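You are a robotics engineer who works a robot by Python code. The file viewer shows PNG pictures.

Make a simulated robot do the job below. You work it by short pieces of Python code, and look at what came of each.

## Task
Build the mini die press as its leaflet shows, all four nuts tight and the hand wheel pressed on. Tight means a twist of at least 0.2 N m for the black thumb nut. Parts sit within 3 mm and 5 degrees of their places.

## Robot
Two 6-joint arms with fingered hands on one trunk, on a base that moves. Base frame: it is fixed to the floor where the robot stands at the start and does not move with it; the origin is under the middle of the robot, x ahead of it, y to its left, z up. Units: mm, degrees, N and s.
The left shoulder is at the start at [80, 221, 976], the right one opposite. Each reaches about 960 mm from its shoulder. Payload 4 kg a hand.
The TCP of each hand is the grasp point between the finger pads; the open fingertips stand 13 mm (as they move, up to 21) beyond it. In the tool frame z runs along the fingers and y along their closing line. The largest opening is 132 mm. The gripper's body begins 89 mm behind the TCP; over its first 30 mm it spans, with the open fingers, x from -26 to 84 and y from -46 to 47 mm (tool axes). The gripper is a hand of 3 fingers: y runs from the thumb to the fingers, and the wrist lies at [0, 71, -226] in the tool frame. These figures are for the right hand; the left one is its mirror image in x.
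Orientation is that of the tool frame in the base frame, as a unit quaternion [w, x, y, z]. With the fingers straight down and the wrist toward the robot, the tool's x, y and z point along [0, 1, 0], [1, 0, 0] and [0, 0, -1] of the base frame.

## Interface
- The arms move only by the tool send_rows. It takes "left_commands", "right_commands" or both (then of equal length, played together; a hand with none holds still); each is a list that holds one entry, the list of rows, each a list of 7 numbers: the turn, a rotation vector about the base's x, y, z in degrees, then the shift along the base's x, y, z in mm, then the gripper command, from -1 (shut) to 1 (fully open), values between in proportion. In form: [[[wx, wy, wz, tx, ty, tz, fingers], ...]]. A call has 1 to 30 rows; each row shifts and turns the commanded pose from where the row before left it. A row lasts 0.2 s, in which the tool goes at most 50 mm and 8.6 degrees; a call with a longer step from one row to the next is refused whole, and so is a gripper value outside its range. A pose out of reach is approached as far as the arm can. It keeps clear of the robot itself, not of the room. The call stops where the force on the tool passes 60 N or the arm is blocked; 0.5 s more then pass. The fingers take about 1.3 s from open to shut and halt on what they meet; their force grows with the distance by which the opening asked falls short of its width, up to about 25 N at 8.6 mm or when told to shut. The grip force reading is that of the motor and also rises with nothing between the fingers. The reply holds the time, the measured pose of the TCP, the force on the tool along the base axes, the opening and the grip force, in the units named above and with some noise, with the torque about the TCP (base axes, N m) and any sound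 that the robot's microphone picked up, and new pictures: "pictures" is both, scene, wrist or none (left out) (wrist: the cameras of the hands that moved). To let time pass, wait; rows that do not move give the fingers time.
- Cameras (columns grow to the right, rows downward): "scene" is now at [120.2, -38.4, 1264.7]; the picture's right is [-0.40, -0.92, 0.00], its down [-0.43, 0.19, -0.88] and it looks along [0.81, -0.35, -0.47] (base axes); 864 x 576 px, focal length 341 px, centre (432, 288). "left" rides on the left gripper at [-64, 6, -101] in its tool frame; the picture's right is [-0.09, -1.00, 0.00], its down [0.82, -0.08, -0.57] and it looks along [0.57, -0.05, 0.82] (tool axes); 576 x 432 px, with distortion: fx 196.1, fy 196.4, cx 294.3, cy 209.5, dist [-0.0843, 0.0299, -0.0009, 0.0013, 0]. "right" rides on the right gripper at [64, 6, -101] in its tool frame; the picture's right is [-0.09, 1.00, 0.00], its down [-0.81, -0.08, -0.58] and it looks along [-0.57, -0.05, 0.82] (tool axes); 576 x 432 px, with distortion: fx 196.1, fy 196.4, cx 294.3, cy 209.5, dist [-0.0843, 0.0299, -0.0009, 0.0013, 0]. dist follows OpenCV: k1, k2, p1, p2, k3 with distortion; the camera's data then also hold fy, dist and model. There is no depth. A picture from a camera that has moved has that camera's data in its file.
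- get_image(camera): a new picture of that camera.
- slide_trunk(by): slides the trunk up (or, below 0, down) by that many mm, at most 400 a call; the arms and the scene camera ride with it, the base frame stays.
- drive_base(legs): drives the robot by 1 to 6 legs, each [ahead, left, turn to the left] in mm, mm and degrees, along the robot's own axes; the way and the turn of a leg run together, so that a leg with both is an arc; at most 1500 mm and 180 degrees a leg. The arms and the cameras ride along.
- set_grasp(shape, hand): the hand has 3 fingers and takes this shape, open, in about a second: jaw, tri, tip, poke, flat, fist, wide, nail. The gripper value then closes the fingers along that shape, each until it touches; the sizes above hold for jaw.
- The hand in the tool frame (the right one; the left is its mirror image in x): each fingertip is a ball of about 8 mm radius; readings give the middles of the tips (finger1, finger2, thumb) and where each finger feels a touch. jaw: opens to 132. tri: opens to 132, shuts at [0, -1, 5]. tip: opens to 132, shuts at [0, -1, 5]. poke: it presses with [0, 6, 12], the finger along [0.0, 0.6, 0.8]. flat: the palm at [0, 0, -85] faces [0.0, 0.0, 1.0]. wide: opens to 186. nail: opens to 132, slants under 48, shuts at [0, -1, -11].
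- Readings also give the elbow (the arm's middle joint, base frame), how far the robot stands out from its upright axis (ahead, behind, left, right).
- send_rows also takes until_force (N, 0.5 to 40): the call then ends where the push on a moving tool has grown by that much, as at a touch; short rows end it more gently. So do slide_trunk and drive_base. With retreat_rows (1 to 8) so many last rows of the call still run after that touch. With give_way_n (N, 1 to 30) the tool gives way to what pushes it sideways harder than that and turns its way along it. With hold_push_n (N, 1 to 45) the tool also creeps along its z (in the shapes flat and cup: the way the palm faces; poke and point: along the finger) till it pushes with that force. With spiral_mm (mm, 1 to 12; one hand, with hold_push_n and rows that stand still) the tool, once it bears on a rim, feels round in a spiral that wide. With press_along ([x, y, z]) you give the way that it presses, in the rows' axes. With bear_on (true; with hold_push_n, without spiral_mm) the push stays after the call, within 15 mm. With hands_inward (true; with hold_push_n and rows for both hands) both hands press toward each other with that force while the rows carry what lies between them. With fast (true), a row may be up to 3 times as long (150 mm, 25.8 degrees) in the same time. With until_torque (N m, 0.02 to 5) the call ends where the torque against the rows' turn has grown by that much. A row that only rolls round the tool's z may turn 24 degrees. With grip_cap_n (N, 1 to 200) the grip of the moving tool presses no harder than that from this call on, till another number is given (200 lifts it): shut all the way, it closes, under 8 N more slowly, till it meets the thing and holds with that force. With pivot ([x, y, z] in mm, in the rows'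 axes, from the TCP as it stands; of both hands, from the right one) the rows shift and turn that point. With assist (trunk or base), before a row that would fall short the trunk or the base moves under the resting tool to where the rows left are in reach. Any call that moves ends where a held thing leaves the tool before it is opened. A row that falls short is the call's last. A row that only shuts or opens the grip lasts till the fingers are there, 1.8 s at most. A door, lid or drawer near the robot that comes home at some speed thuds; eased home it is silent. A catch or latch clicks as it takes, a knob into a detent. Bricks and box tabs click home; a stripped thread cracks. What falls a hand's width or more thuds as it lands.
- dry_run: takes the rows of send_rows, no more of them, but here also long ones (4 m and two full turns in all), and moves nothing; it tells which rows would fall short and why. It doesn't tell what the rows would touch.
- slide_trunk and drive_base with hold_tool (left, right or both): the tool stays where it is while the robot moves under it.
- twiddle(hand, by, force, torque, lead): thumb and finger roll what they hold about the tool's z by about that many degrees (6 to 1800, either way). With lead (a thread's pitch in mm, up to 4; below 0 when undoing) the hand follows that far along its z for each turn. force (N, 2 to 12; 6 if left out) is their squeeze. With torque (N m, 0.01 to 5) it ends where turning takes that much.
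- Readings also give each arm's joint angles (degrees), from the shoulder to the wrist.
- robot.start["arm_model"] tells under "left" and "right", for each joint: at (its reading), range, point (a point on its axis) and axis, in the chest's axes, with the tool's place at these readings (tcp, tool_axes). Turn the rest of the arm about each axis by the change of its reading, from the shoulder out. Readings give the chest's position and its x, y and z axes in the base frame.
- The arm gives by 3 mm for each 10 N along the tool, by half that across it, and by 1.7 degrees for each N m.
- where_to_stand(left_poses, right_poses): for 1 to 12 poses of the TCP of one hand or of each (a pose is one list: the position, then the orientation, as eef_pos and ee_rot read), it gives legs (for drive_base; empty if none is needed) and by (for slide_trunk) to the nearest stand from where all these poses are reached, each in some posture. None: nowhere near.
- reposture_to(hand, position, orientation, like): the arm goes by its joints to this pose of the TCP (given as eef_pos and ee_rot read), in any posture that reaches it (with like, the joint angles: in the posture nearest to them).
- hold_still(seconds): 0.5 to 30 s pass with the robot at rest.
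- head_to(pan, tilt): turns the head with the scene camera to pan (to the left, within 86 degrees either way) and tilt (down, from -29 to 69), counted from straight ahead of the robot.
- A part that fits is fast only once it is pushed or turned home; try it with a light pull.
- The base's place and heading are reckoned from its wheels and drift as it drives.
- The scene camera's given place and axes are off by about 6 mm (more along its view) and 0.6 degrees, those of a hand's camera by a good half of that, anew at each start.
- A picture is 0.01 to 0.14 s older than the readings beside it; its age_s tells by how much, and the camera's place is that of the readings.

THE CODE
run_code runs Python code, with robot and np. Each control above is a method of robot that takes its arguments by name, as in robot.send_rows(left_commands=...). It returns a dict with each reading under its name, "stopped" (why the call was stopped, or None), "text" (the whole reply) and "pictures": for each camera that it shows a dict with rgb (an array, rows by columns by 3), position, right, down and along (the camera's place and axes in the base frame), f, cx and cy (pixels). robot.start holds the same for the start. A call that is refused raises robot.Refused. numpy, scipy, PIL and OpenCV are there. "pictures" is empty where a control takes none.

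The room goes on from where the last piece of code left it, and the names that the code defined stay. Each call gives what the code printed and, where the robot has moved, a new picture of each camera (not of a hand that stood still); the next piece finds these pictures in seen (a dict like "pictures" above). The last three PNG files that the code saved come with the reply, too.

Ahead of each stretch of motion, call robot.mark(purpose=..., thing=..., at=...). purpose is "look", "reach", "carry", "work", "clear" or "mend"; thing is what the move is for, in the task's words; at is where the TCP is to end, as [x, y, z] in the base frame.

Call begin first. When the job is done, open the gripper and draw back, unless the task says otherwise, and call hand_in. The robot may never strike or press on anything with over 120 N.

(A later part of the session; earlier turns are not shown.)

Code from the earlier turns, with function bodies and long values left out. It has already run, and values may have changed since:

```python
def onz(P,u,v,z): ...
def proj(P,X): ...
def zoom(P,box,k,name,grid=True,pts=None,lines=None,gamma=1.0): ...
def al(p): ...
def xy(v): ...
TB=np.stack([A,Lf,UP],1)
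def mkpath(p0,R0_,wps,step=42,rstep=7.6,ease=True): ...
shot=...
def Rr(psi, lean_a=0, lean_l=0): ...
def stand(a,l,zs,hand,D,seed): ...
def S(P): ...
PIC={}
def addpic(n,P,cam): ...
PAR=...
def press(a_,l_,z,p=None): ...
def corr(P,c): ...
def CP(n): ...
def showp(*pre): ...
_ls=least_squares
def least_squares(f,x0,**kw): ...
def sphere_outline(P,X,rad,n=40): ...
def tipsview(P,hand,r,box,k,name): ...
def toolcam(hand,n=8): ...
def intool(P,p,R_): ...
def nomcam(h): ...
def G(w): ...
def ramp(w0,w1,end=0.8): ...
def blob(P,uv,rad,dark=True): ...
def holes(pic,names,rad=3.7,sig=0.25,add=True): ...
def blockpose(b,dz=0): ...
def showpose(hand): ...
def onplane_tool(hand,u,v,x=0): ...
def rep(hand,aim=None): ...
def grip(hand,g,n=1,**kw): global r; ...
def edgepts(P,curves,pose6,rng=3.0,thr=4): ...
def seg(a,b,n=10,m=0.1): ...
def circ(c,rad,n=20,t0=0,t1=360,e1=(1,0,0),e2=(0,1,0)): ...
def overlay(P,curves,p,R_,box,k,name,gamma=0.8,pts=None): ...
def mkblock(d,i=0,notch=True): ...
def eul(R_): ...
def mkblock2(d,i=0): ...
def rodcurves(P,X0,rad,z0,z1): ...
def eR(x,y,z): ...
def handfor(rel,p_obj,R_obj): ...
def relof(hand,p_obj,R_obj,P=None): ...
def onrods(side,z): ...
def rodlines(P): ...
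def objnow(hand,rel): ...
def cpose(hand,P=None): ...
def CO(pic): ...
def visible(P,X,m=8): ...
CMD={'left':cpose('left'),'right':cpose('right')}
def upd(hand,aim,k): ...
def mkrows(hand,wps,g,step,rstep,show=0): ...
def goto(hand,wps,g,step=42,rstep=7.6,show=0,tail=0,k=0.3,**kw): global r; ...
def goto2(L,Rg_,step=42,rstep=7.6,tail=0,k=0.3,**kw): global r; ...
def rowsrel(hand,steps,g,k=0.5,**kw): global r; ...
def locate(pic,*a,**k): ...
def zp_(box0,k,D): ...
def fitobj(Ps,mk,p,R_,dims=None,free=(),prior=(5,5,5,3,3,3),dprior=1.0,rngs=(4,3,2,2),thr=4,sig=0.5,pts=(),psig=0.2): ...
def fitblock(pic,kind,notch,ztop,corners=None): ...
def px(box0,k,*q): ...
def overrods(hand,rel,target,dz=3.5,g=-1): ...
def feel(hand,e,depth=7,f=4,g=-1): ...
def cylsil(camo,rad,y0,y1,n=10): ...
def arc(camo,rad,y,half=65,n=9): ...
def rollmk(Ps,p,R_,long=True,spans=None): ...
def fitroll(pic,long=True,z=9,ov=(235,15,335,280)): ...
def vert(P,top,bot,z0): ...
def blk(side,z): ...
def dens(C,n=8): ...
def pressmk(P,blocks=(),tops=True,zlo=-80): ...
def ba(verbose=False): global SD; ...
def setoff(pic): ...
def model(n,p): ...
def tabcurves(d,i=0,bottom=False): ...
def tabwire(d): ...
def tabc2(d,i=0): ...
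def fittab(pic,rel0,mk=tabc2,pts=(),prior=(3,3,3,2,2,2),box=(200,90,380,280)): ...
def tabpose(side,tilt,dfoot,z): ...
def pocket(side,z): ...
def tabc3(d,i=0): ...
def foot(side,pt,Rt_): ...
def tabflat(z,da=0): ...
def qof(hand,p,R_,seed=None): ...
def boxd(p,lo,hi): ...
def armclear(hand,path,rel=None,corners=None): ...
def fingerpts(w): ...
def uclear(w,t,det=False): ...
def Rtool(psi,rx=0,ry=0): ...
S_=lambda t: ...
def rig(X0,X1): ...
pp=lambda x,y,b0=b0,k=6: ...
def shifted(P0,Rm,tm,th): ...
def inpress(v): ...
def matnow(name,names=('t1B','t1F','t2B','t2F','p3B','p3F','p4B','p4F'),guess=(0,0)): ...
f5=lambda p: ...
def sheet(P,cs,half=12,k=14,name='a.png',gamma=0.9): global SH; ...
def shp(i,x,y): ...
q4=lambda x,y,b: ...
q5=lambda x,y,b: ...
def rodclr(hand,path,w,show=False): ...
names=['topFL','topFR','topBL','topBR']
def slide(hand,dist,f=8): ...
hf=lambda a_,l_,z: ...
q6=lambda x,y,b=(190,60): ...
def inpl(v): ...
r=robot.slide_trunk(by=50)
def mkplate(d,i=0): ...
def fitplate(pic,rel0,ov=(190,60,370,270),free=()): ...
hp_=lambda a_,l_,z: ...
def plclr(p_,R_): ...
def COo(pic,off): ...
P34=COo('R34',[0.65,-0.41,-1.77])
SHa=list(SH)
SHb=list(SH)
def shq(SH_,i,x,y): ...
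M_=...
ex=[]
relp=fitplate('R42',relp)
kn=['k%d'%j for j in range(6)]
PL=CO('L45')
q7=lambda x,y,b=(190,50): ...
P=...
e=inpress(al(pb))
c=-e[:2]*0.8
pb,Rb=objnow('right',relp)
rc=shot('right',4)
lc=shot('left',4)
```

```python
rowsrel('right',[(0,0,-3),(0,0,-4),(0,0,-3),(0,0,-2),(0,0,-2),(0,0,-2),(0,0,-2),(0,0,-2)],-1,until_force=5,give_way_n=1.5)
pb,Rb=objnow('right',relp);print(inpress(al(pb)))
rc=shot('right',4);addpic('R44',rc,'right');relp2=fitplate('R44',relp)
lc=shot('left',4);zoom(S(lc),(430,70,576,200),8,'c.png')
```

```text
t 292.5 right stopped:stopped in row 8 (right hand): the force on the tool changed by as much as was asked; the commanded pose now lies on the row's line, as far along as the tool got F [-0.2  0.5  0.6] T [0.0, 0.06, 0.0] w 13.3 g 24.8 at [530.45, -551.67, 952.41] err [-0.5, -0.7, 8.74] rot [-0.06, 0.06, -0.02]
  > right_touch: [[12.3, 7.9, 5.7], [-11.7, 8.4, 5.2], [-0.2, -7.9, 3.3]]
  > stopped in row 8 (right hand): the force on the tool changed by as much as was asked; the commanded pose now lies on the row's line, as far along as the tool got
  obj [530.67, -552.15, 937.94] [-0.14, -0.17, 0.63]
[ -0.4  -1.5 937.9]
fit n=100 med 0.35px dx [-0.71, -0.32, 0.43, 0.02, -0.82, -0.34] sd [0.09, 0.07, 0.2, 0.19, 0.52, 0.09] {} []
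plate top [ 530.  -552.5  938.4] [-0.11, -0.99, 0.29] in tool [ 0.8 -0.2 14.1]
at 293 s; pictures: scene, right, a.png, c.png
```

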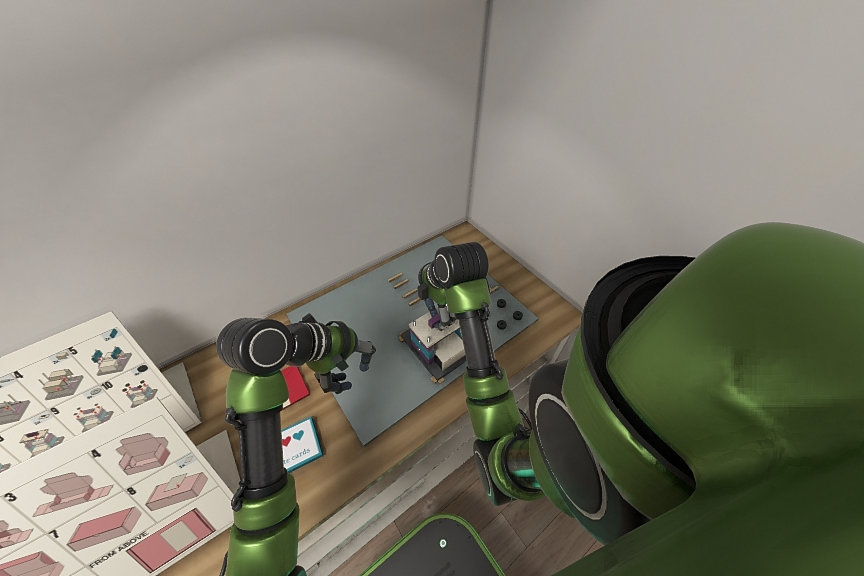

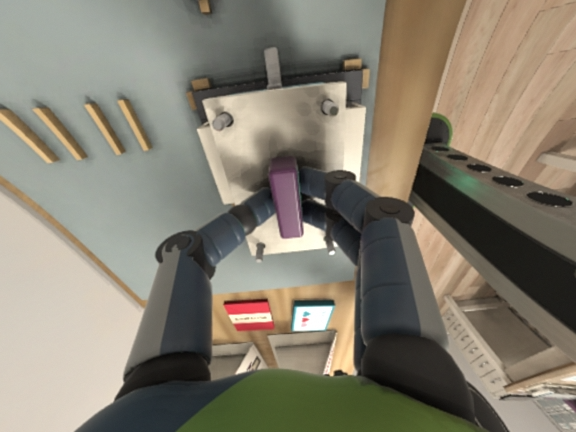

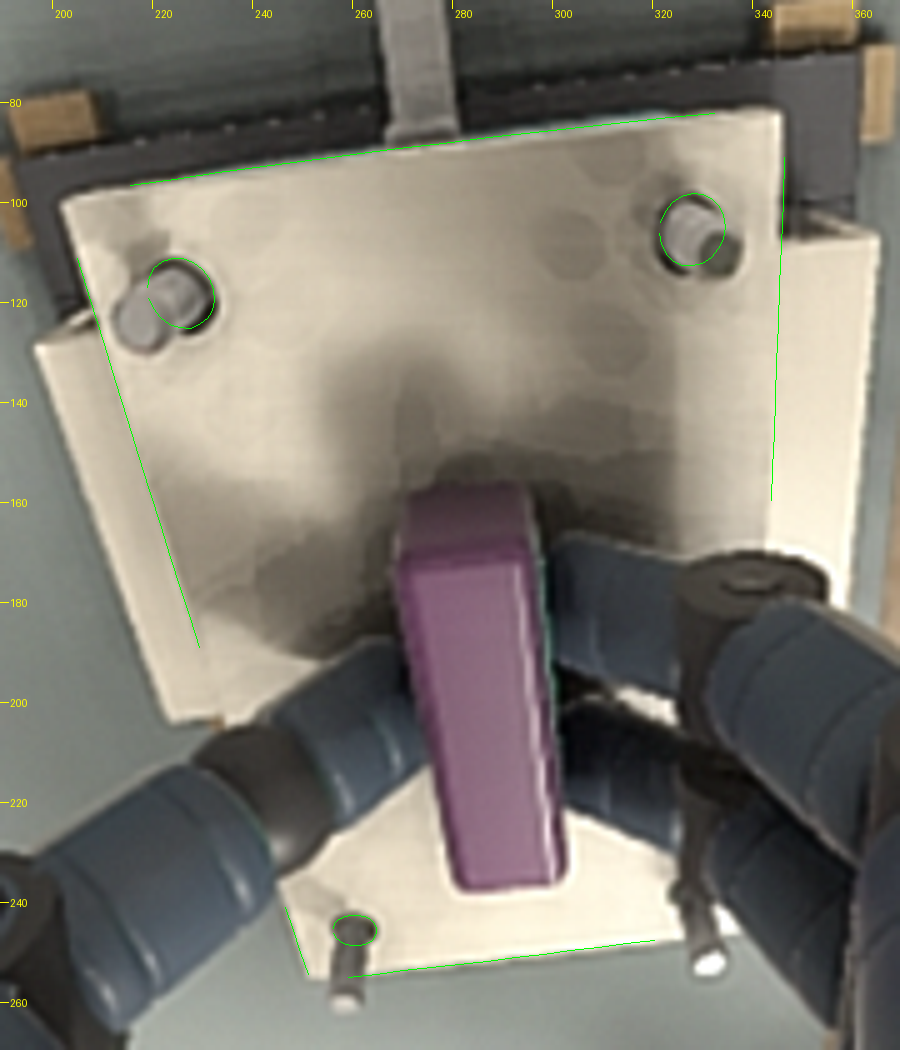

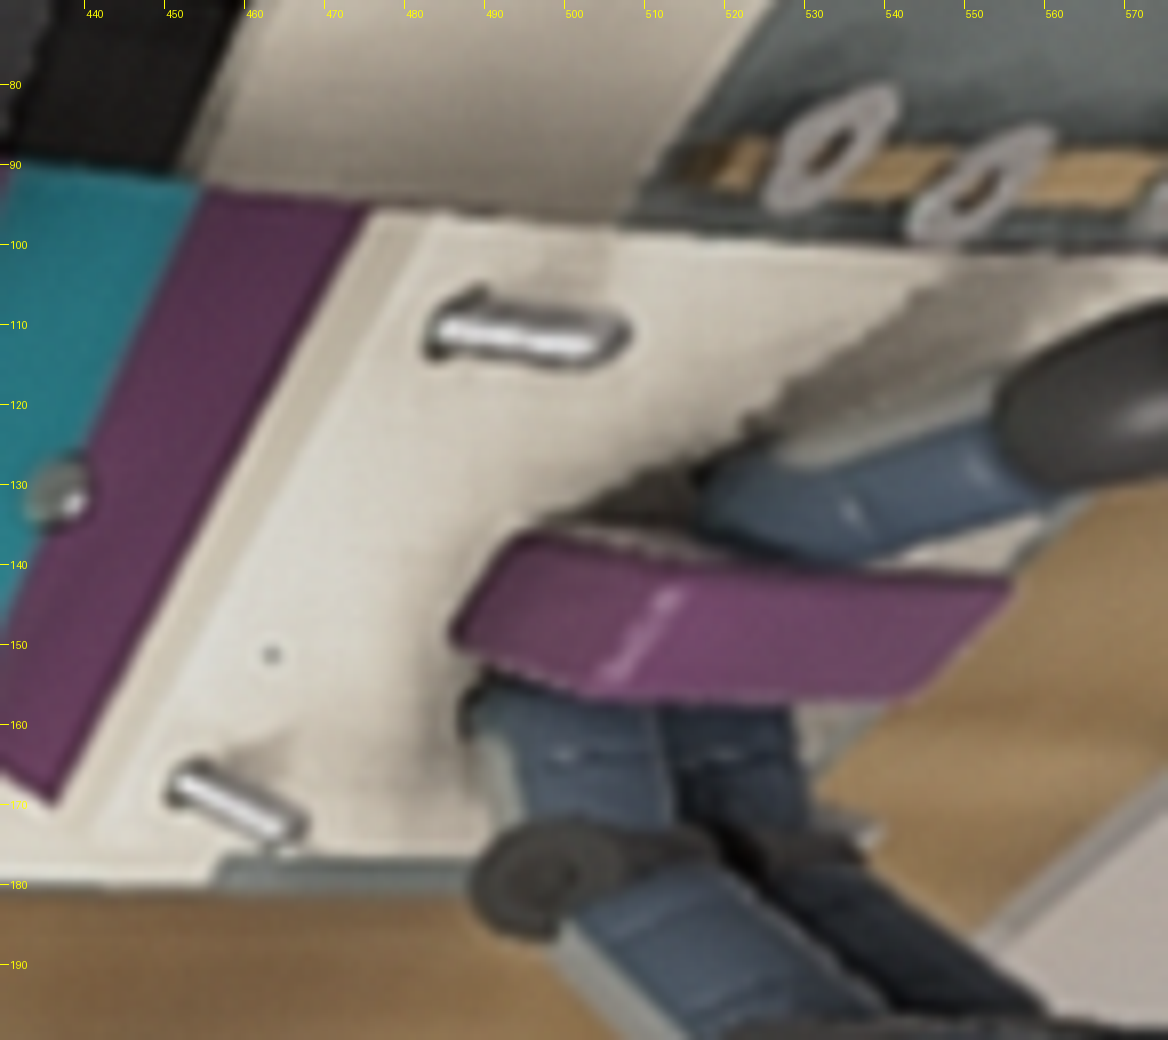

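```python
addpic('L46',lc,'left')
q8=lambda x,y,b:np.array((b[0]+x/8-.5,b[1]+y/8-.5))
PL=CO('L46')
def zof(P,uv,a_,l_):
    f=lambda z:proj(P,xy(press(a_,l_,z[0])))[0]-uv
    s=_ls(f,[935.]);return round(s.x[0],1),s.fun.round(1).tolist()
b=(430,70)
print('rod BL tip',zof(PL,q8(612,340,b),27.9,48.8),'FL',zof(PL,q8(291,834,b),-27.9,48.8))
print('plate lower BL',zof(PL,q8(372,208,b),37.8,59.7),'upper',zof(PL,q8(436,212,b),37.8,59.7))
print('teal top corner',zof(PL,q8(205,184,b),37.7,56.8))
b=(440,80);PL5=CO('L45');print('block top corner',zof(PL5,q8(283,124,b),37.7,56.8),zof(PL5,q8(413,133,b),37.7,40.8),'teal',zof(PL5,q8(122,104,b),37.7,56.8))
zoom(S(PIC['L45'][0]),(430,70,530,200),10,'a.png',gamma=0.6);zoom(S(lc),(430,70,530,200),10,'b.png',gamma=0.6)
```

```text
rod BL tip (np.float64(952.4), [-0.0, 0.3]) FL (np.float64(952.0), [0.4, -0.8])
plate lower BL (np.float64(928.3), [0.0, -0.3]) upper (np.float64(935.7), [0.0, -0.1])
teal top corner (np.float64(902.8), [-0.1, 0.8])
block top corner (np.float64(925.0), [-0.0, 0.1]) (np.float64(927.3), [-0.0, 0.6]) teal (np.float64(902.6), [-0.1, 0.5])
at 293 s; pictures: a.png, b.png
```

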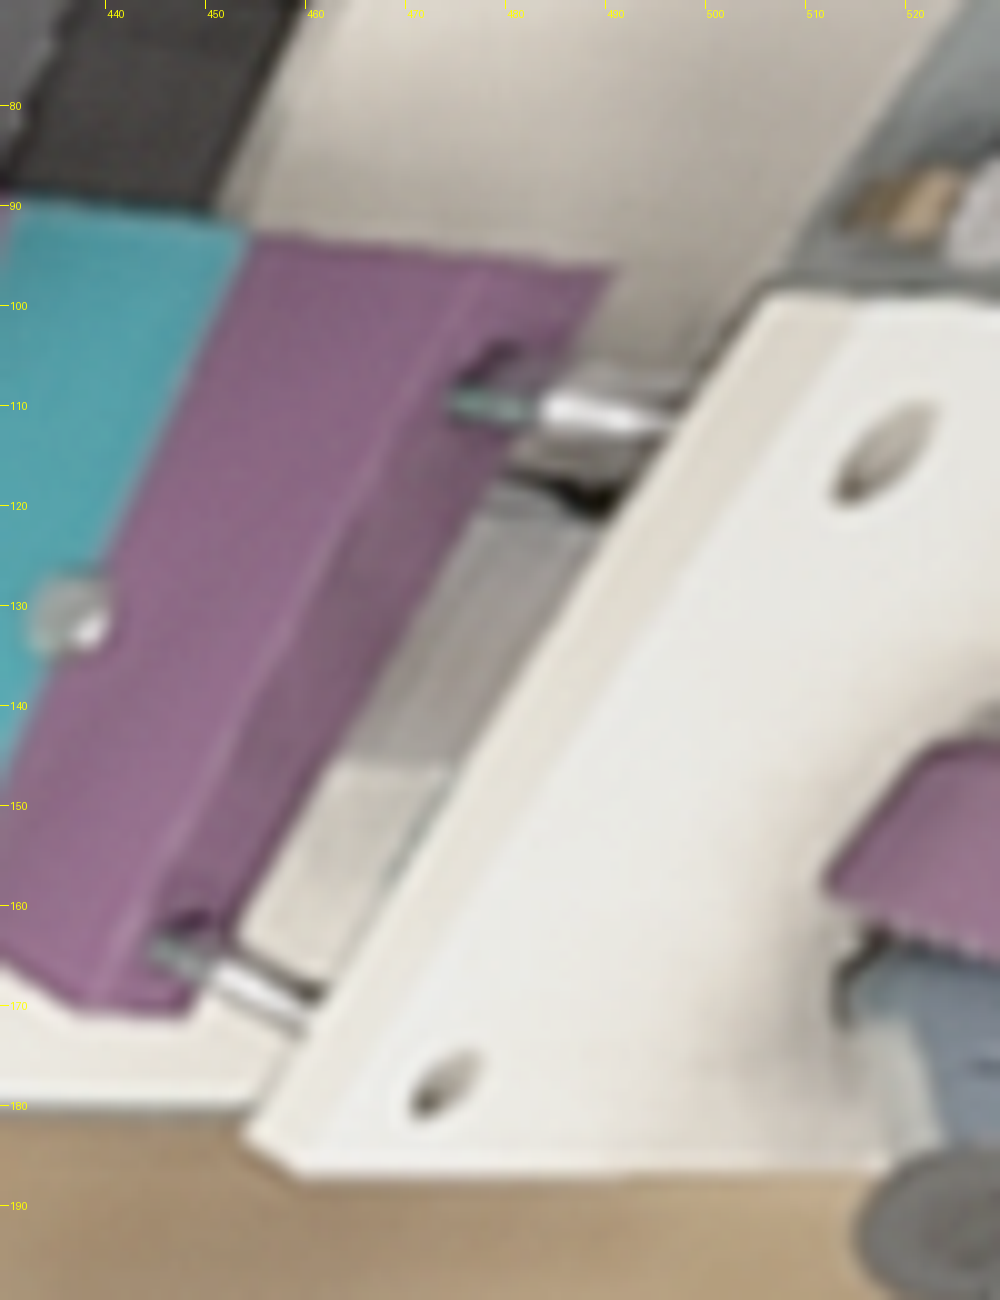

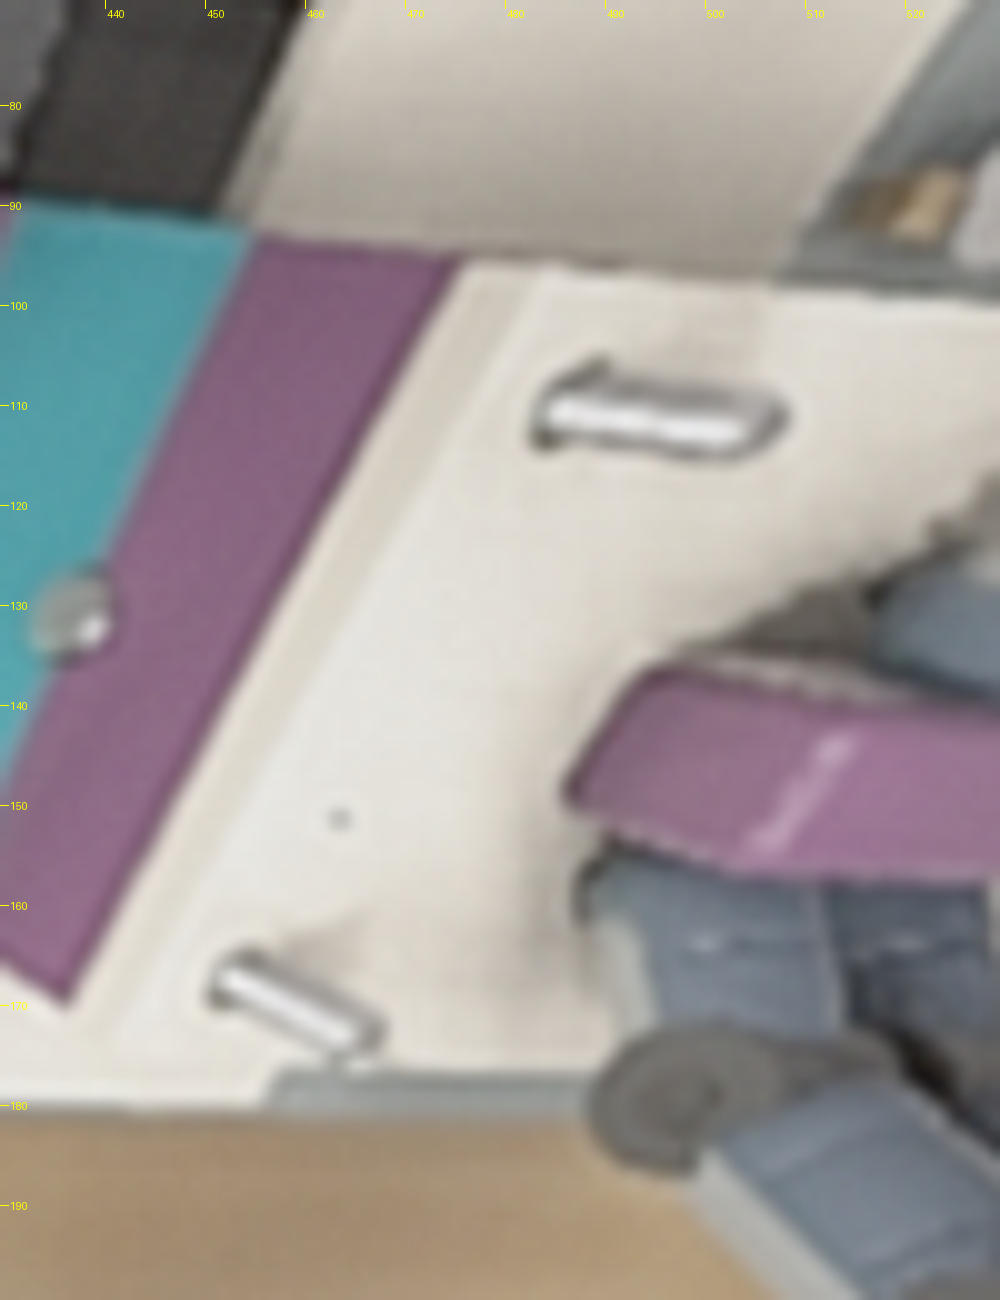

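```python
P35=COo('L35',[0.77,0.79,0.21]);P41L=COo('L41',[1.43,1.47,-0.21]);P38=COo('R38',[0.68,2.71,-1.69]);P40=COo('R40',[0.68,2.71,-1.69]);P36=COo('L36',[0.04,0.82,0.3])
zoom(S(PIC['L35'][0]),(410,35,576,195),7,'a.png',gamma=0.8)
zoom(S(PIC['R40'][0]),(456,45,576,235),6,'b.png',gamma=0.8)
zoom(S(PIC['R29'][0]),(250,0,576,150),4,'c.png',gamma=0.7)
```

```text
at 293 s; pictures: a.png, b.png, c.png
```

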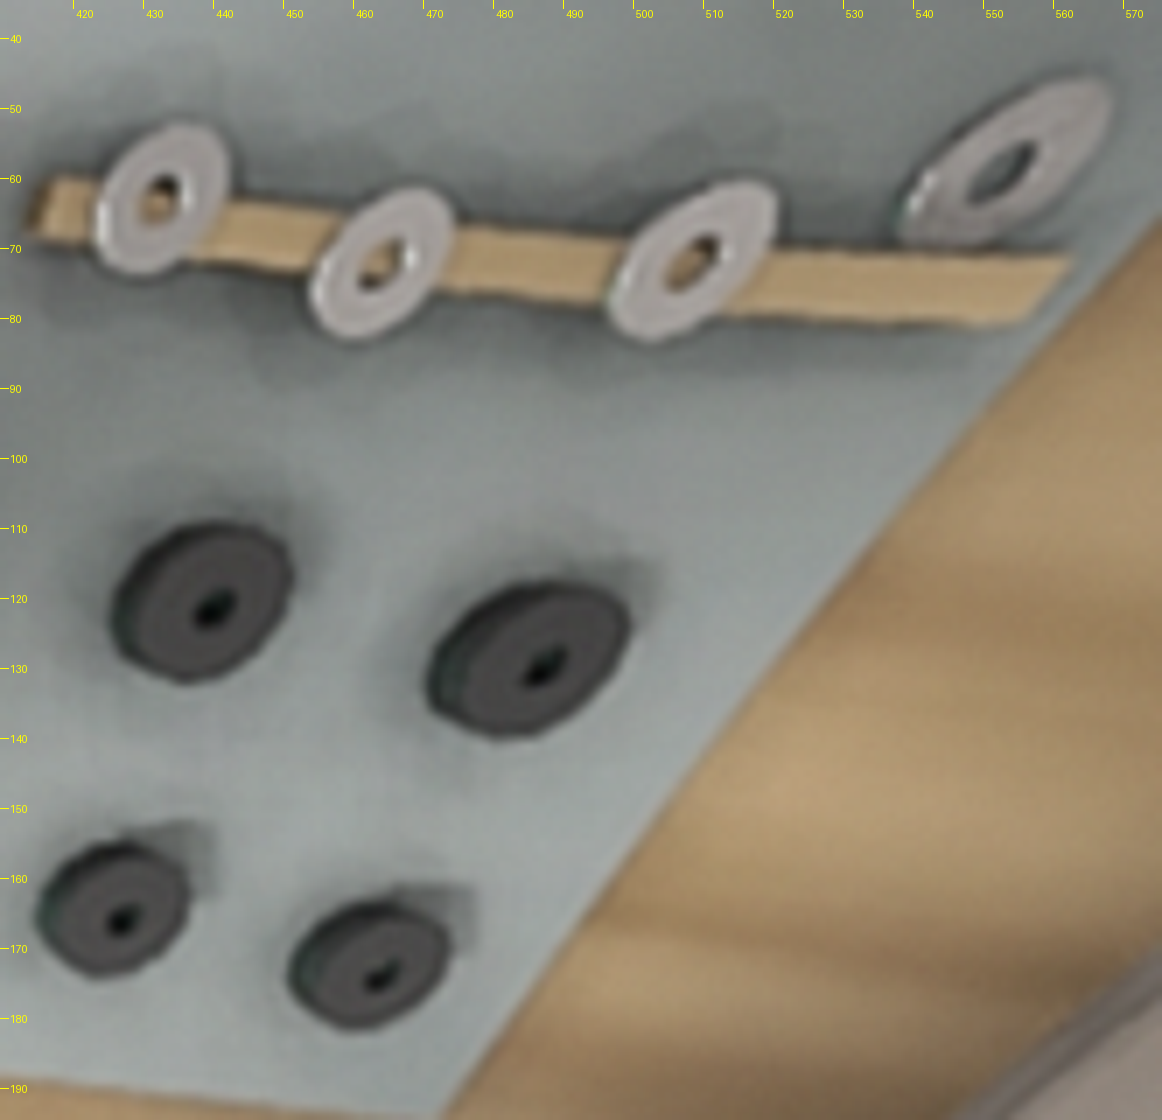

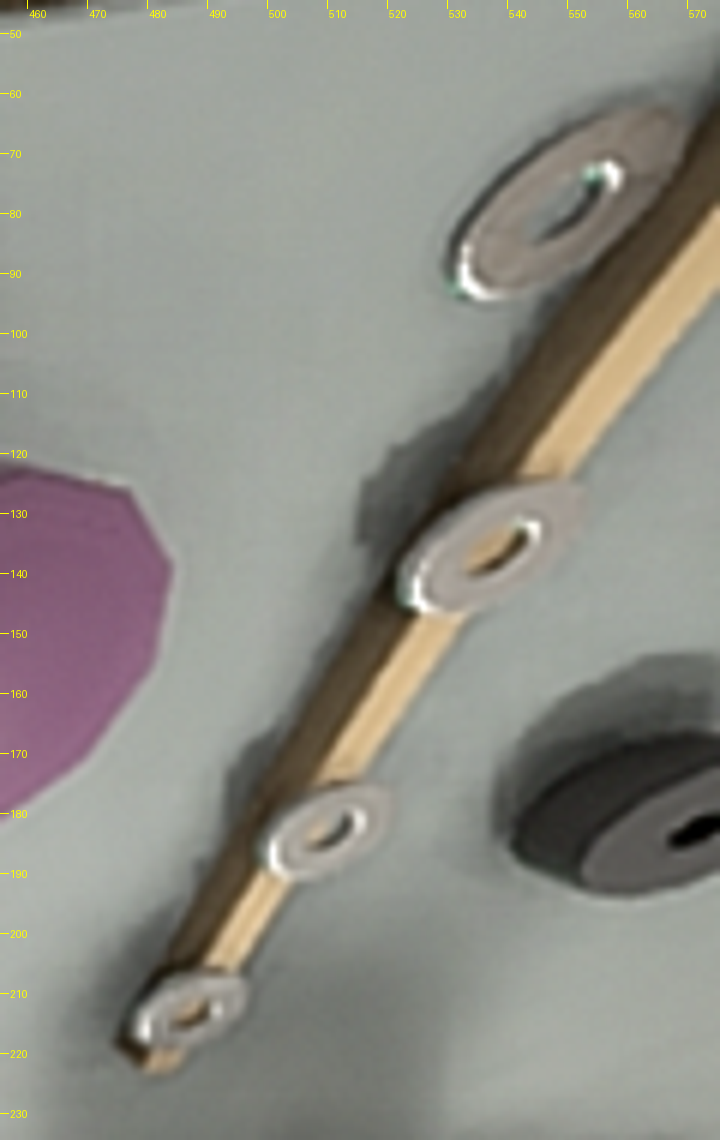

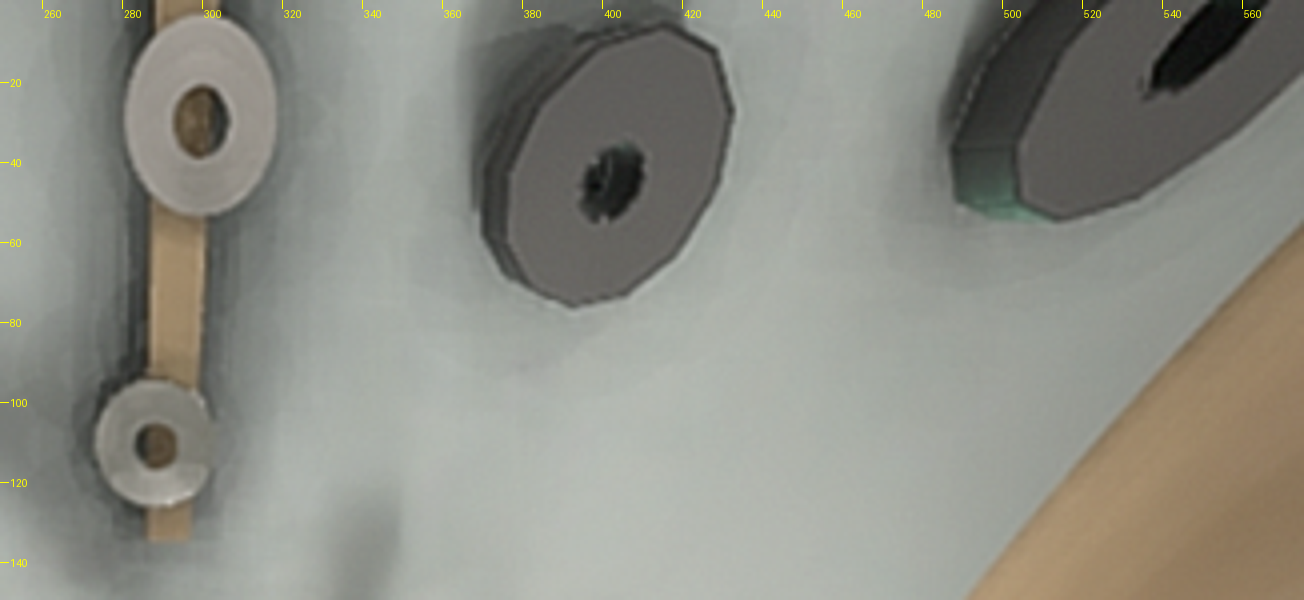

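```python
def zq(b,k): return lambda x,y:(b[0]+x/k-.5,b[1]+y/k-.5)
A_=zq((410,35),7);B_=zq((456,45),6);C_=zq((240,85),8)
ob_={'w1':[('L35',A_(162,199)),('R40',B_(191,1013)),('R30',C_(273,883))],'w2':[('L35',A_(382,264)),('R40',B_(328,831)),('R30',C_(301,713))],
'w3':[('L35',A_(692,263)),('R40',B_(494,548)),('R30',C_(289,470))],'w4':[('L35',A_(1004,173)),('R40',B_(570,201)),('R30',C_(226,208))],
'n1':[('L35',A_(213,610)),('R30',C_(561,756))],'n2':[('L35',A_(544,667)),('R40',B_(697,831)),('R30',C_(626,417))],'n4':[('L35',A_(380,977)),('R30',C_(982,408))],
'rb':[('L35',A_(1074,257)),('R30',C_(284,125))],'rf':[('L35',A_(1020,324)),('R30',C_(330,125))]}
PP={'L35':P35,'R40':P40,'R30':COo('R30',[0.5,1,-1.5])}
ks=list(ob_)
def res(x):
    o=[];offs={'L35':np.zeros(3),'R40':x[:3],'R30':x[3:6]}
    for i,k in enumerate(ks):
        for pic,uv in ob_[k]:
            Q=dict(PP[pic]);Q['position']=Q['position']+TB@offs[pic];o.append((proj(Q,xy(x[6+3*i:9+3*i]))[0]-uv)/0.5)
    return np.r_[np.concatenate(o),x[:3]/1.0,x[3:6]/2]
x0=np.r_[np.zeros(6),np.concatenate([al(onz(PP['L35'],*ob_[k][0][1],838)) for k in ks])]
s=_ls(res,x0);print(s.x[:6].round(1),np.abs(s.fun).max())
WP={k:s.x[6+3*i:9+3*i] for i,k in enumerate(ks)}
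for k in ks: print(k,WP[k].round(1))
WP['n3']=al(onz(P35,*A_(121,921),WP['n1'][2]));print('n3',WP['n3'])
for k,(u0,u1) in {'w1':((162,124),(162,274)),'n1':((205,520),(205,684))}.items(): pass
Q=dict(PP['R30']);Q['position']=Q['position']+TB@s.x[3:6]
print('washer dia',np.linalg.norm(onz(Q,*C_(235,470),WP['w3'][2])-onz(Q,*C_(343,470),WP['w3'][2])),'nut dia',np.linalg.norm(onz(Q,*C_(549,417),WP['n2'][2])-onz(Q,*C_(704,417),WP['n2'][2])))
```

```text
[-4.1 -6.4  5.4  1.4  5.6  5.5] 43.13361993204211
w1 [ 582.6 -680.2  844.5]
w2 [ 578.3 -717.6  844.4]
w3 [ 581.5 -762.9  844.3]
w4 [ 592.5 -803.   836.7]
n1 [ 532.6 -709.2  850.8]
n2 [ 544.1 -740.8  852.6]
n4 [ 473.5 -777.2  849. ]
rb [ 587.  -807.3  842.7]
rf [ 580.  -807.9  842.8]
n3 [ 478.5 -719.7  850.8]
washer dia 18.11297235529992 nut dia 24.803395193588727
at 293 s; pictures: none, as the robot has not moved
```

```python
ob_['n2']=[o for o in ob_['n2'] if o[0]!='R40'];ob_['n1'].append(('R40',B_(697,831)))
s=_ls(res,x0);print(s.x[:6].round(1),np.abs(s.fun).max())
WP={k:s.x[6+3*i:9+3*i] for i,k in enumerate(ks)}
for k in ks: print(k,WP[k].round(1))
WP['n3']=al(onz(P35,*A_(121,921),WP['n1'][2]));print('n3',WP['n3'])
Q=dict(PP['R30']);Q['position']=Q['position']+TB@s.x[3:6]
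print('washer dia',np.linalg.norm(onz(Q,*C_(235,470),WP['w3'][2])-onz(Q,*C_(343,470),WP['w3'][2])),'nut dia',np.linalg.norm(onz(Q,*C_(549,417),WP['n2'][2])-onz(Q,*C_(704,417),WP['n2'][2])))
c=al(np.array(r['chest position']));q=np.array(r['right_joint angles'])
for psi in (180,200,225,250,270):
    D={'w1':([583,-680,843],Rr(psi)),'w3':([583,-765,843],Rr(psi)),'w4':([593,-806,840],Rr(psi)),'n3':([475,-725,843],Rr(psi)),'n4':([473,-783,843],Rr(psi))}
    D.update({n:(list(model('top'+n,PAR)[:2])+[975],Rr(psi)) for n in('FL','BL','FR','BR')})
    print('psi',psi);stand(c[0],c[1],c[2],'right',D,q)
```

```text
[-1.2 -1.   0.7  0.8 -1.   1.1] 1.1994462332631939
w1 [ 584.7 -680.   839.4]
w2 [ 580.8 -716.9  839.3]
w3 [ 584.7 -761.4  839.2]
w4 [ 596.5 -800.7  831.8]
n1 [ 531.7 -714.2  843.7]
n2 [ 530.  -776.3  843.2]
n4 [ 471.7 -783.3  842.4]
rb [ 587.4 -813.7  836.9]
rf [ 580.2 -814.3  837. ]
n3 [ 476.3 -724.8  843.7]
washer dia 18.161339282416154 nut dia 25.28992646613704
psi 180
--- 63.70826635715759 -207.38347763928894 1359.2 right
w1      [ 34.  11.  97.  22. -74. 146.] m26 e0 elb [ 234. -490.  999.]
w3      [ 42.  19.  85.  27. -75. 138.] m34 e0 elb [ 261. -536. 1018.]
w4      [ 45.  25.  76.  28. -73. 134.] m38 e0 elb [ 279. -564. 1036.]
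n3      [ 49.   4. 106.  29. -82. 135.] m33 e0 elb [ 183. -474.  988.]
n4      [ 54.  10.  98.  31. -83. 129.] m32 e0 elb [ 204. -511.  997.]
FL      [ 14.  -1. 136.   9. -96. 170.] m2 e0 elb [ 173. -436.  984.]
BL      [ 12.   6. 127.   8. -94. 171.] m1 e0 elb [ 221. -445.  991.]
FR      [ 31.   4. 130.  19. -98. 158.] m14 e0 elb [ 200. -462.  989.]
BR      [ 26.  11. 121.  17. -95. 161.] m11 e0 elb [ 239. -476.  998.]
psi 200
--- 63.70826635715759 -207.38347763928894 1359.2 right
w1      [ 36.  14.  93.  33. -83. 127.] m32 e0 elb [ 245. -503. 1005.]
w3      [ 44.  22.  81.  35. -84. 118.] m31 e0 elb [ 271. -552. 1028.]
w4      [ 46.  28.  71.  36. -82. 114.] m33 e0 elb [ 289. -582. 1048.]
n3      [ 50.   7. 103.  37. -93. 117.] m22 e0 elb [ 195. -491.  992.]
n4      [ 55.  13.  94.  38. -94. 112.] m21 e0 elb [ 214. -530. 1004.]
FL      [  18.    1.  135.   24. -101.  153.] m12 e0 elb [ 182. -441.  985.]
BL      [ 16.   8. 126.  22. -98. 155.] m17 e0 elb [ 228. -452.  993.]
FR      [  34.    7.  127.   32. -105.  143.] m10 e0 elb [ 210. -473.  991.]
BR      [  29.   13.  119.   30. -101.  145.] m14 e0 elb [ 247. -486. 1002.]
psi 225
--- 63.70826635715759 -207.38347763928894 1359.2 right
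w1      [ 38.  18.  87.  40. -97. 105.] m18 e0 elb [ 264. -522. 1015.]
w3      [ 45.  27.  73.  40. -98.  97.] m17 e0 elb [ 289. -573. 1044.]
w4      [ 47.  34.  61.  40. -95.  92.] m20 e0 elb [ 308. -605. 1071.]
n3      [  51.   11.   97.   42. -107.   97.] m8 e0 elb [ 212. -514.  999.]
n4      [  55.   18.   87.   42. -108.   92.] m7 e0 elb [ 230. -554. 1015.]
FL      [  22.    4.  131.   39. -111.  135.] m4 e0 elb [ 201. -452.  988.]
BL      [  19.   11.  121.   37. -108.  136.] m7 e0 elb [ 245. -462.  998.]
FR      [  35.   10.  122.   45. -116.  126.] m-1 e0 elb [ 228. -488.  997.]
BR      [  31.   16.  114.   42. -112.  127.] m3 e0 elb [ 264. -501. 1010.]
psi 250
--- 63.70826635715759 -207.38347763928894 1359.2 right
w1      [  37.   23.   80.   41. -111.   85.] m4 e0 elb [ 287. -539. 1030.]
w3      [  44.   33.   64.   39. -111.   76.] m4 e0 elb [ 312. -592. 1065.]
w4      [  46.   41.   50.   37. -107.   70.] m8 e0 elb [ 332. -625. 1100.]
n3      [  50.   16.   91.   41. -121.   78.] m-6 e0 elb [ 232. -533. 1009.]
n4      [  54.   23.   80.   39. -122.   71.] m-7 e0 elb [ 248. -573. 1028.]
FL      [  23.    8.  125.   50. -123.  120.] m-8 e0 elb [ 225. -462.  993.]
BL      [  20.   15.  116.   48. -120.  119.] m-5 e0 elb [ 267. -472. 1007.]
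FR      [  35.   14.  117.   53. -129.  110.] m-14 e0 elb [ 248. -502. 1005.]
BR      [  31.   20.  108.   50. -125.  110.] m-10 e0 elb [ 284. -514. 1021.]
psi 270
--- 63.70826635715759 -207.38347763928894 1359.2 right
w1      [  36.   27.   74.   37. -121.   68.] m-6 e0 elb [ 306. -548. 1042.]
w3      [  43.   37.   57.   33. -119.   57.] m-4 e0 elb [ 331. -602. 1083.]
w4      [  45.   46.   40.   30. -113.   50.] m2 e0 elb [ 353. -638. 1128.]
n3      [  48.   19.   86.   35. -131.   59.] m-16 e0 elb [ 247. -543. 1016.]
n4      [  52.   26.   76.   31. -131.   52.] m-16 e0 elb [ 263. -583. 1038.]
FL      [  22.   11.  121.   56. -134.  108.] m-19 e0 elb [ 244. -469.  999.]
BL      [  19.   18.  111.   53. -130.  106.] m-15 e0 elb [ 285. -477. 1014.]
FR      [  34.   17.  112.   56. -140.   97.] m-25 e0 elb [ 265. -510. 1012.]
BR      [  30.   23.  103.   52. -135.   95.] m-20 e0 elb [ 301. -520. 1030.]
at 293 s; pictures: none, as the robot has not moved
```

```python
for k in WP: PAR[k+'_a'],PAR[k+'_l'],PAR[k+'_z']=map(float,WP[k])
robot.mark(purpose='clear',thing='top plate',at=[float(x) for x in cpose('right')[0]+[0,0,32]])
grip('right',G(26))
CMD['right']=cpose('right');p0_,R0_=CMD['right'];a0=al(p0_)
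Rw=Rr(195)
wr=[(xy(a0+[0,-2,24]),R0_),(xy([540,-600,988]),Rr(186)),(xy([572,-668,965]),Rw),(xy([WP['w1'][0],WP['w1'][1]-8,915]),Rw)]
rodclr('right',mkpath(*CMD['right'],wr),26);rodclr('right',[wr[-1]],132)
robot.mark(purpose='reach',thing='washer',at=[float(x) for x in xy(WP['w1']+[0,0,4])])
goto('right',wr,G(26),k=0.6)
r=robot.set_grasp(shape='tip',hand='right');rep('right');print(r['right_fingertips'],r['right_shape'])
rc=shot('right',4);addpic('R45',rc,'right')
```

```text
t 293.9 right stopped:None F [-1.5  0.2  3.1] T [0.03, -0.06, 0.03] w 25.3 g 0.1 at [531.59, -551.38, 951.98]
  > right_touch: [-, -, [0.6, -24.3, 14.8]]
  tips [[12.0, 20.7, 5.4], [-11.6, 20.2, 4.8], [0.0, -20.6, 4.7]]
rod clearance [26, 20, 21, 36, 54, 67, 71]
rod clearance [80]
rows 7 min margin 7 max joint step 7
t 295.9 right stopped:None F [ 0.7 -0.4  0.2] T [-0.01, 0.03, -0.01] w 27.3 g 0.0 at [586.62, -689.55, 913.29] err [1.92, -1.59, -1.71] rot [0.05, -0.03, -0.26]
t 296.8 right stopped:None F [ 0.2 -0.2  0.4] T [-0.0, -0.03, -0.02] w 130.4 g 0.1 at [586.76, -689.33, 913.12]
[[12.4, 71.9, 5.9], [-12.6, 72.0, 5.8], [-0.4, -72.7, 5.3]] tip
at 297 s; pictures: scene, right
```

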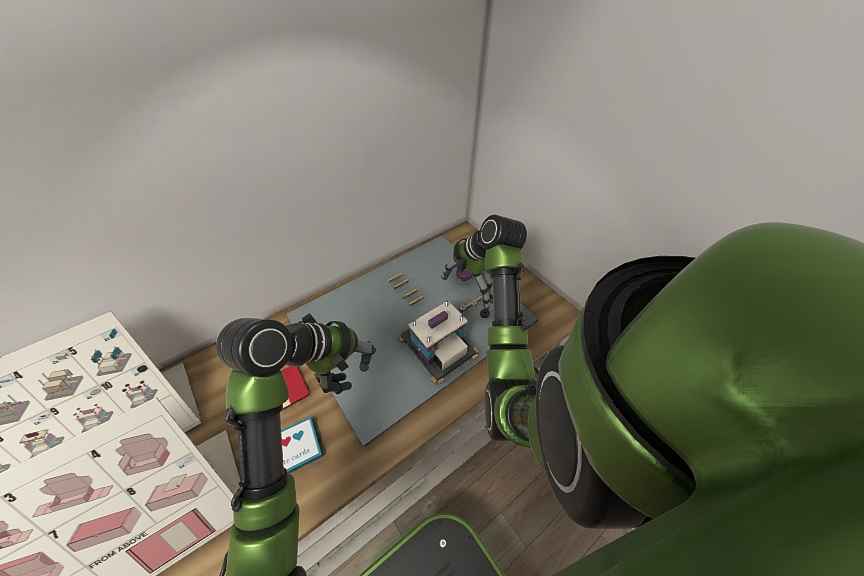

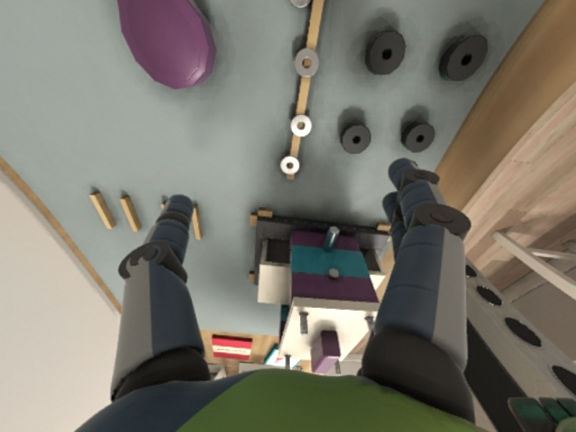

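```python
zoom(S(rc),(240,190,420,380),6,'b.png',gamma=0.8)
CMD['right']=cpose('right')
goto('right',[(xy([WP['w1'][0],WP['w1'][1],866]),Rw)],ramp(125,30,0.8),step=12,tail=2,k=0.6)
print(r['right_fingertips'])
rc=shot('right',4);addpic('R46',rc,'right');P=CO('R46')
zoom(S(rc),(200,60,400,260),5,'a.png',pts=[proj(P,xy(WP[n]))[0] for n in('w1','w2','n1')])
```

```text
rows 6 min margin 26 max joint step 1
t 299.0 right stopped:None F [-0.7 -0.2 -0.7] T [-0.04, 0.03, 0.02] w 28.9 g 0.1 at [583.1, -680.16, 867.09] err [-1.6, -0.2, 1.09] rot [-0.03, -0.09, 0.16]
[[12.4, 21.0, 4.0], [-12.0, 20.9, 3.6], [-0.2, -20.7, 3.0]]
at 299 s; pictures: scene, right, b.png, a.png
```

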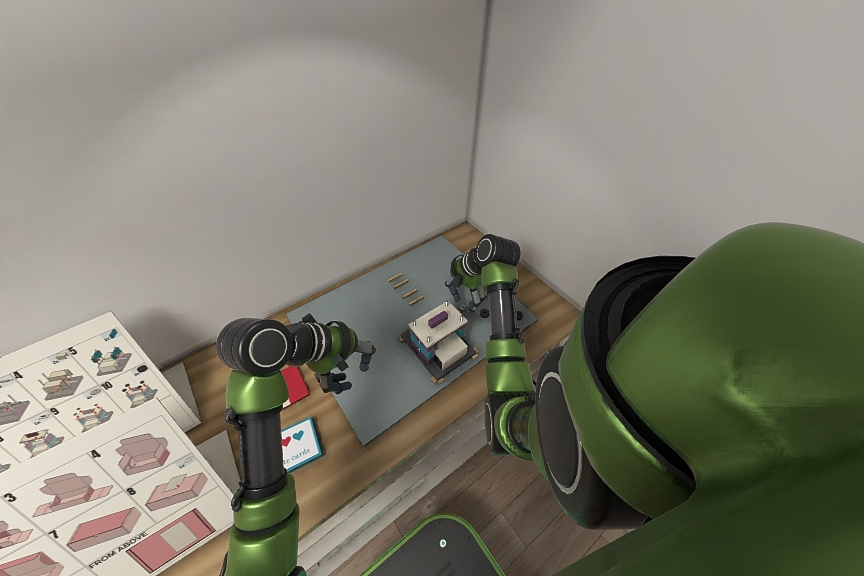

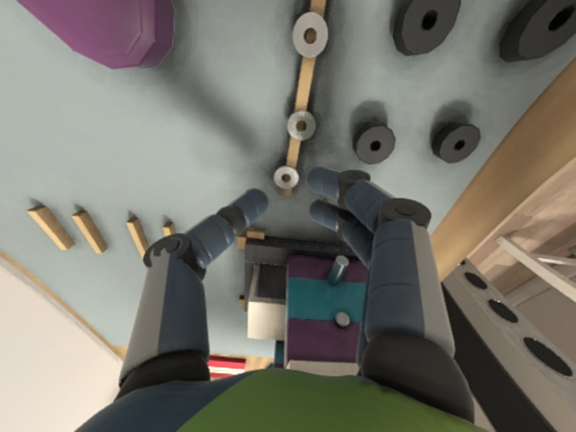

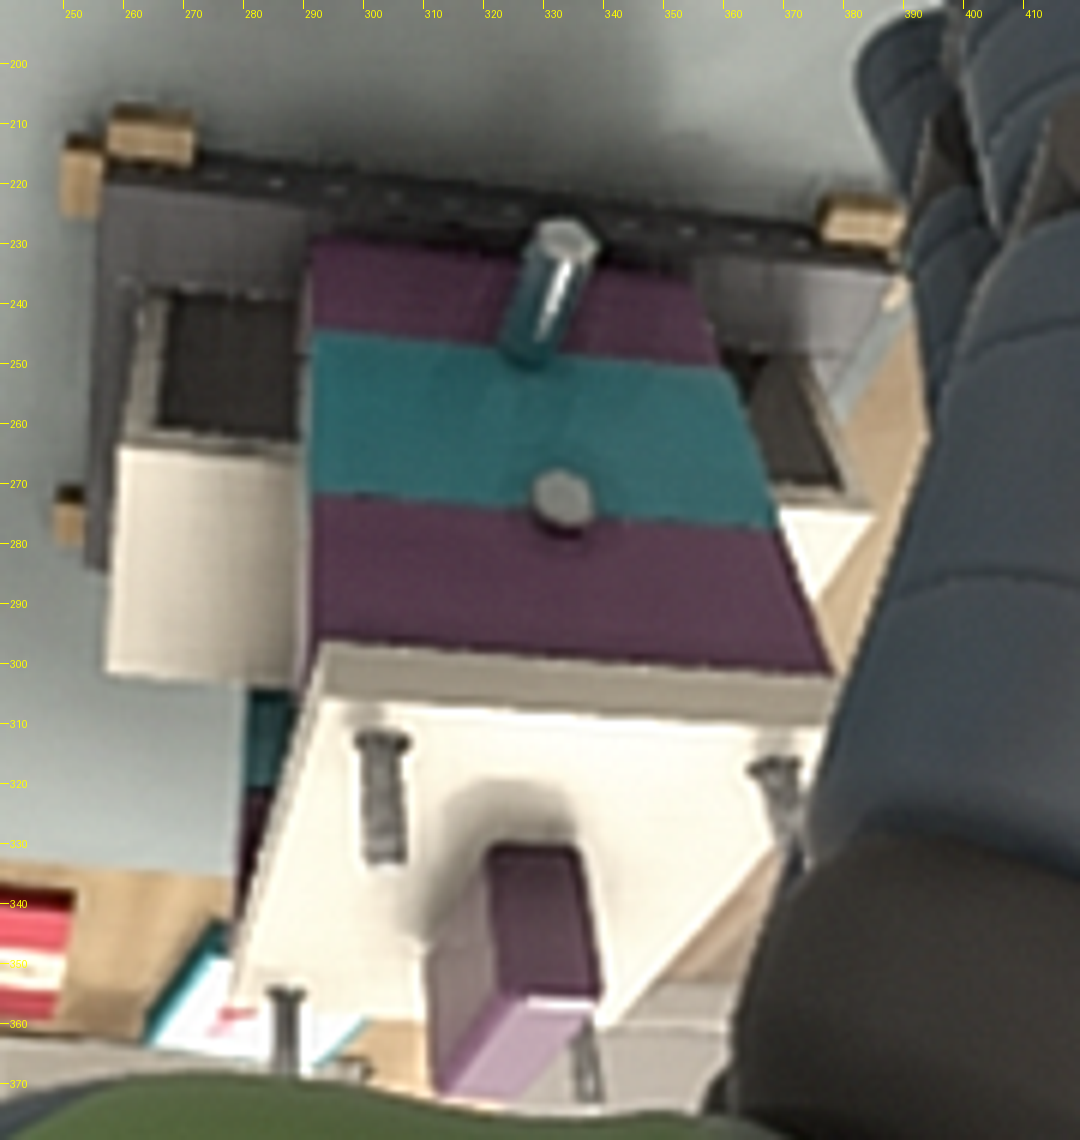

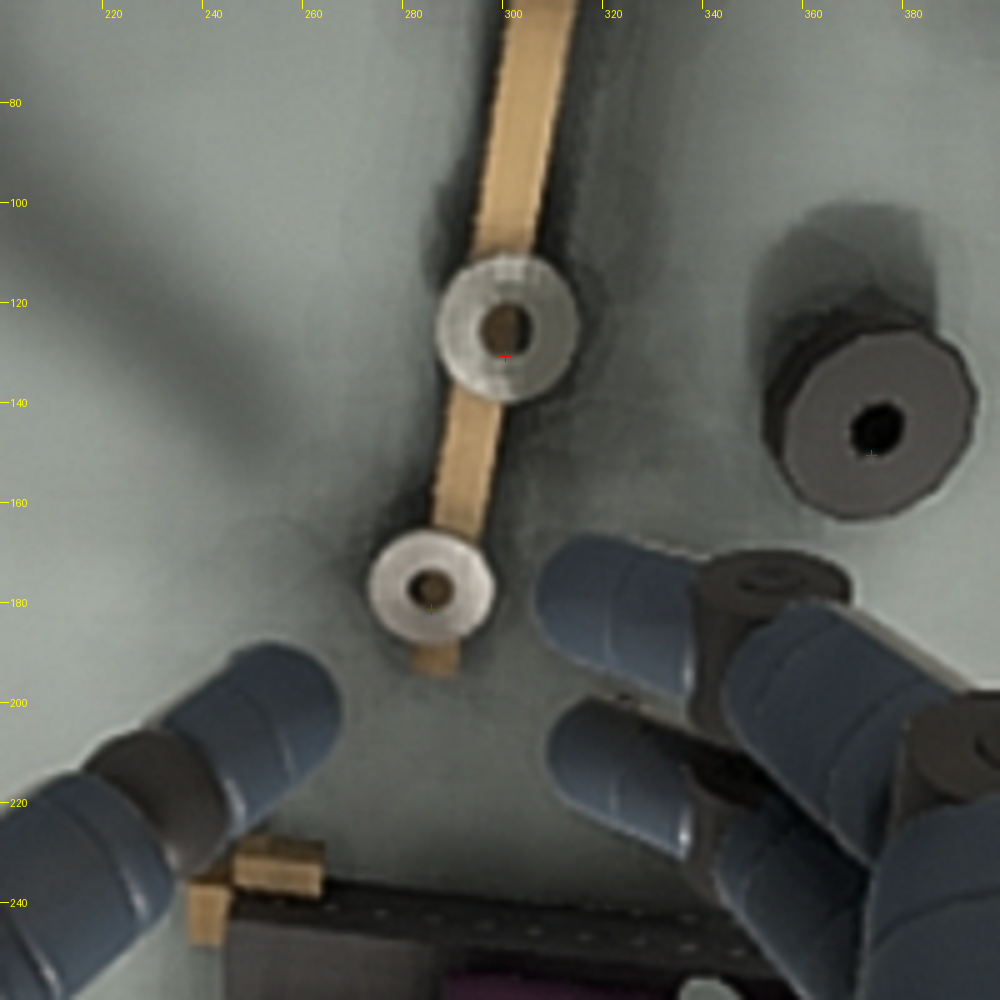

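```python
Z=zq((200,60),5)
_model_old=model
def model(n,p):
    if n in('n1','n2','n3','n4') and n+'_z' in p: return np.array([p[n+'_a'],p[n+'_l'],p[n+'_z']])
    return _model_old(n,p)
P=locate('R46',[],extra=[('w1',*Z(431,588)),('w2',*Z(507,328)),('n1',*Z(877,428))],zprior=2)
for x,y in((412,672),(457,675),(434,520),(486,525),(474,245),(535,245)): print(al(onz(P,*Z(x,y),837)).round(1))
showpose('right')
zoom(S(rc),(300,230,380,340),10,'a.png',gamma=0.7)
```

```text
locate R46 d [-0.57, 3.48, 0.08] OFF [-0.17, 1.65, -0.88] res [0.1, -0.1, -0.1, -0.0, 0.0, 0.2]
[ 585.5 -664.   837. ]
[ 578.5 -664.6  837. ]
[ 585.8 -689.2  837. ]
[ 578.4 -689.7  837. ]
[ 586.3 -725.3  837. ]
[ 579.  -726.6  837. ]
right cam-derived [582.54, -676.69, 867.18] psi,ry,rx [-164.84, -0.09, -0.03]
at 299 s; pictures: a.png
```

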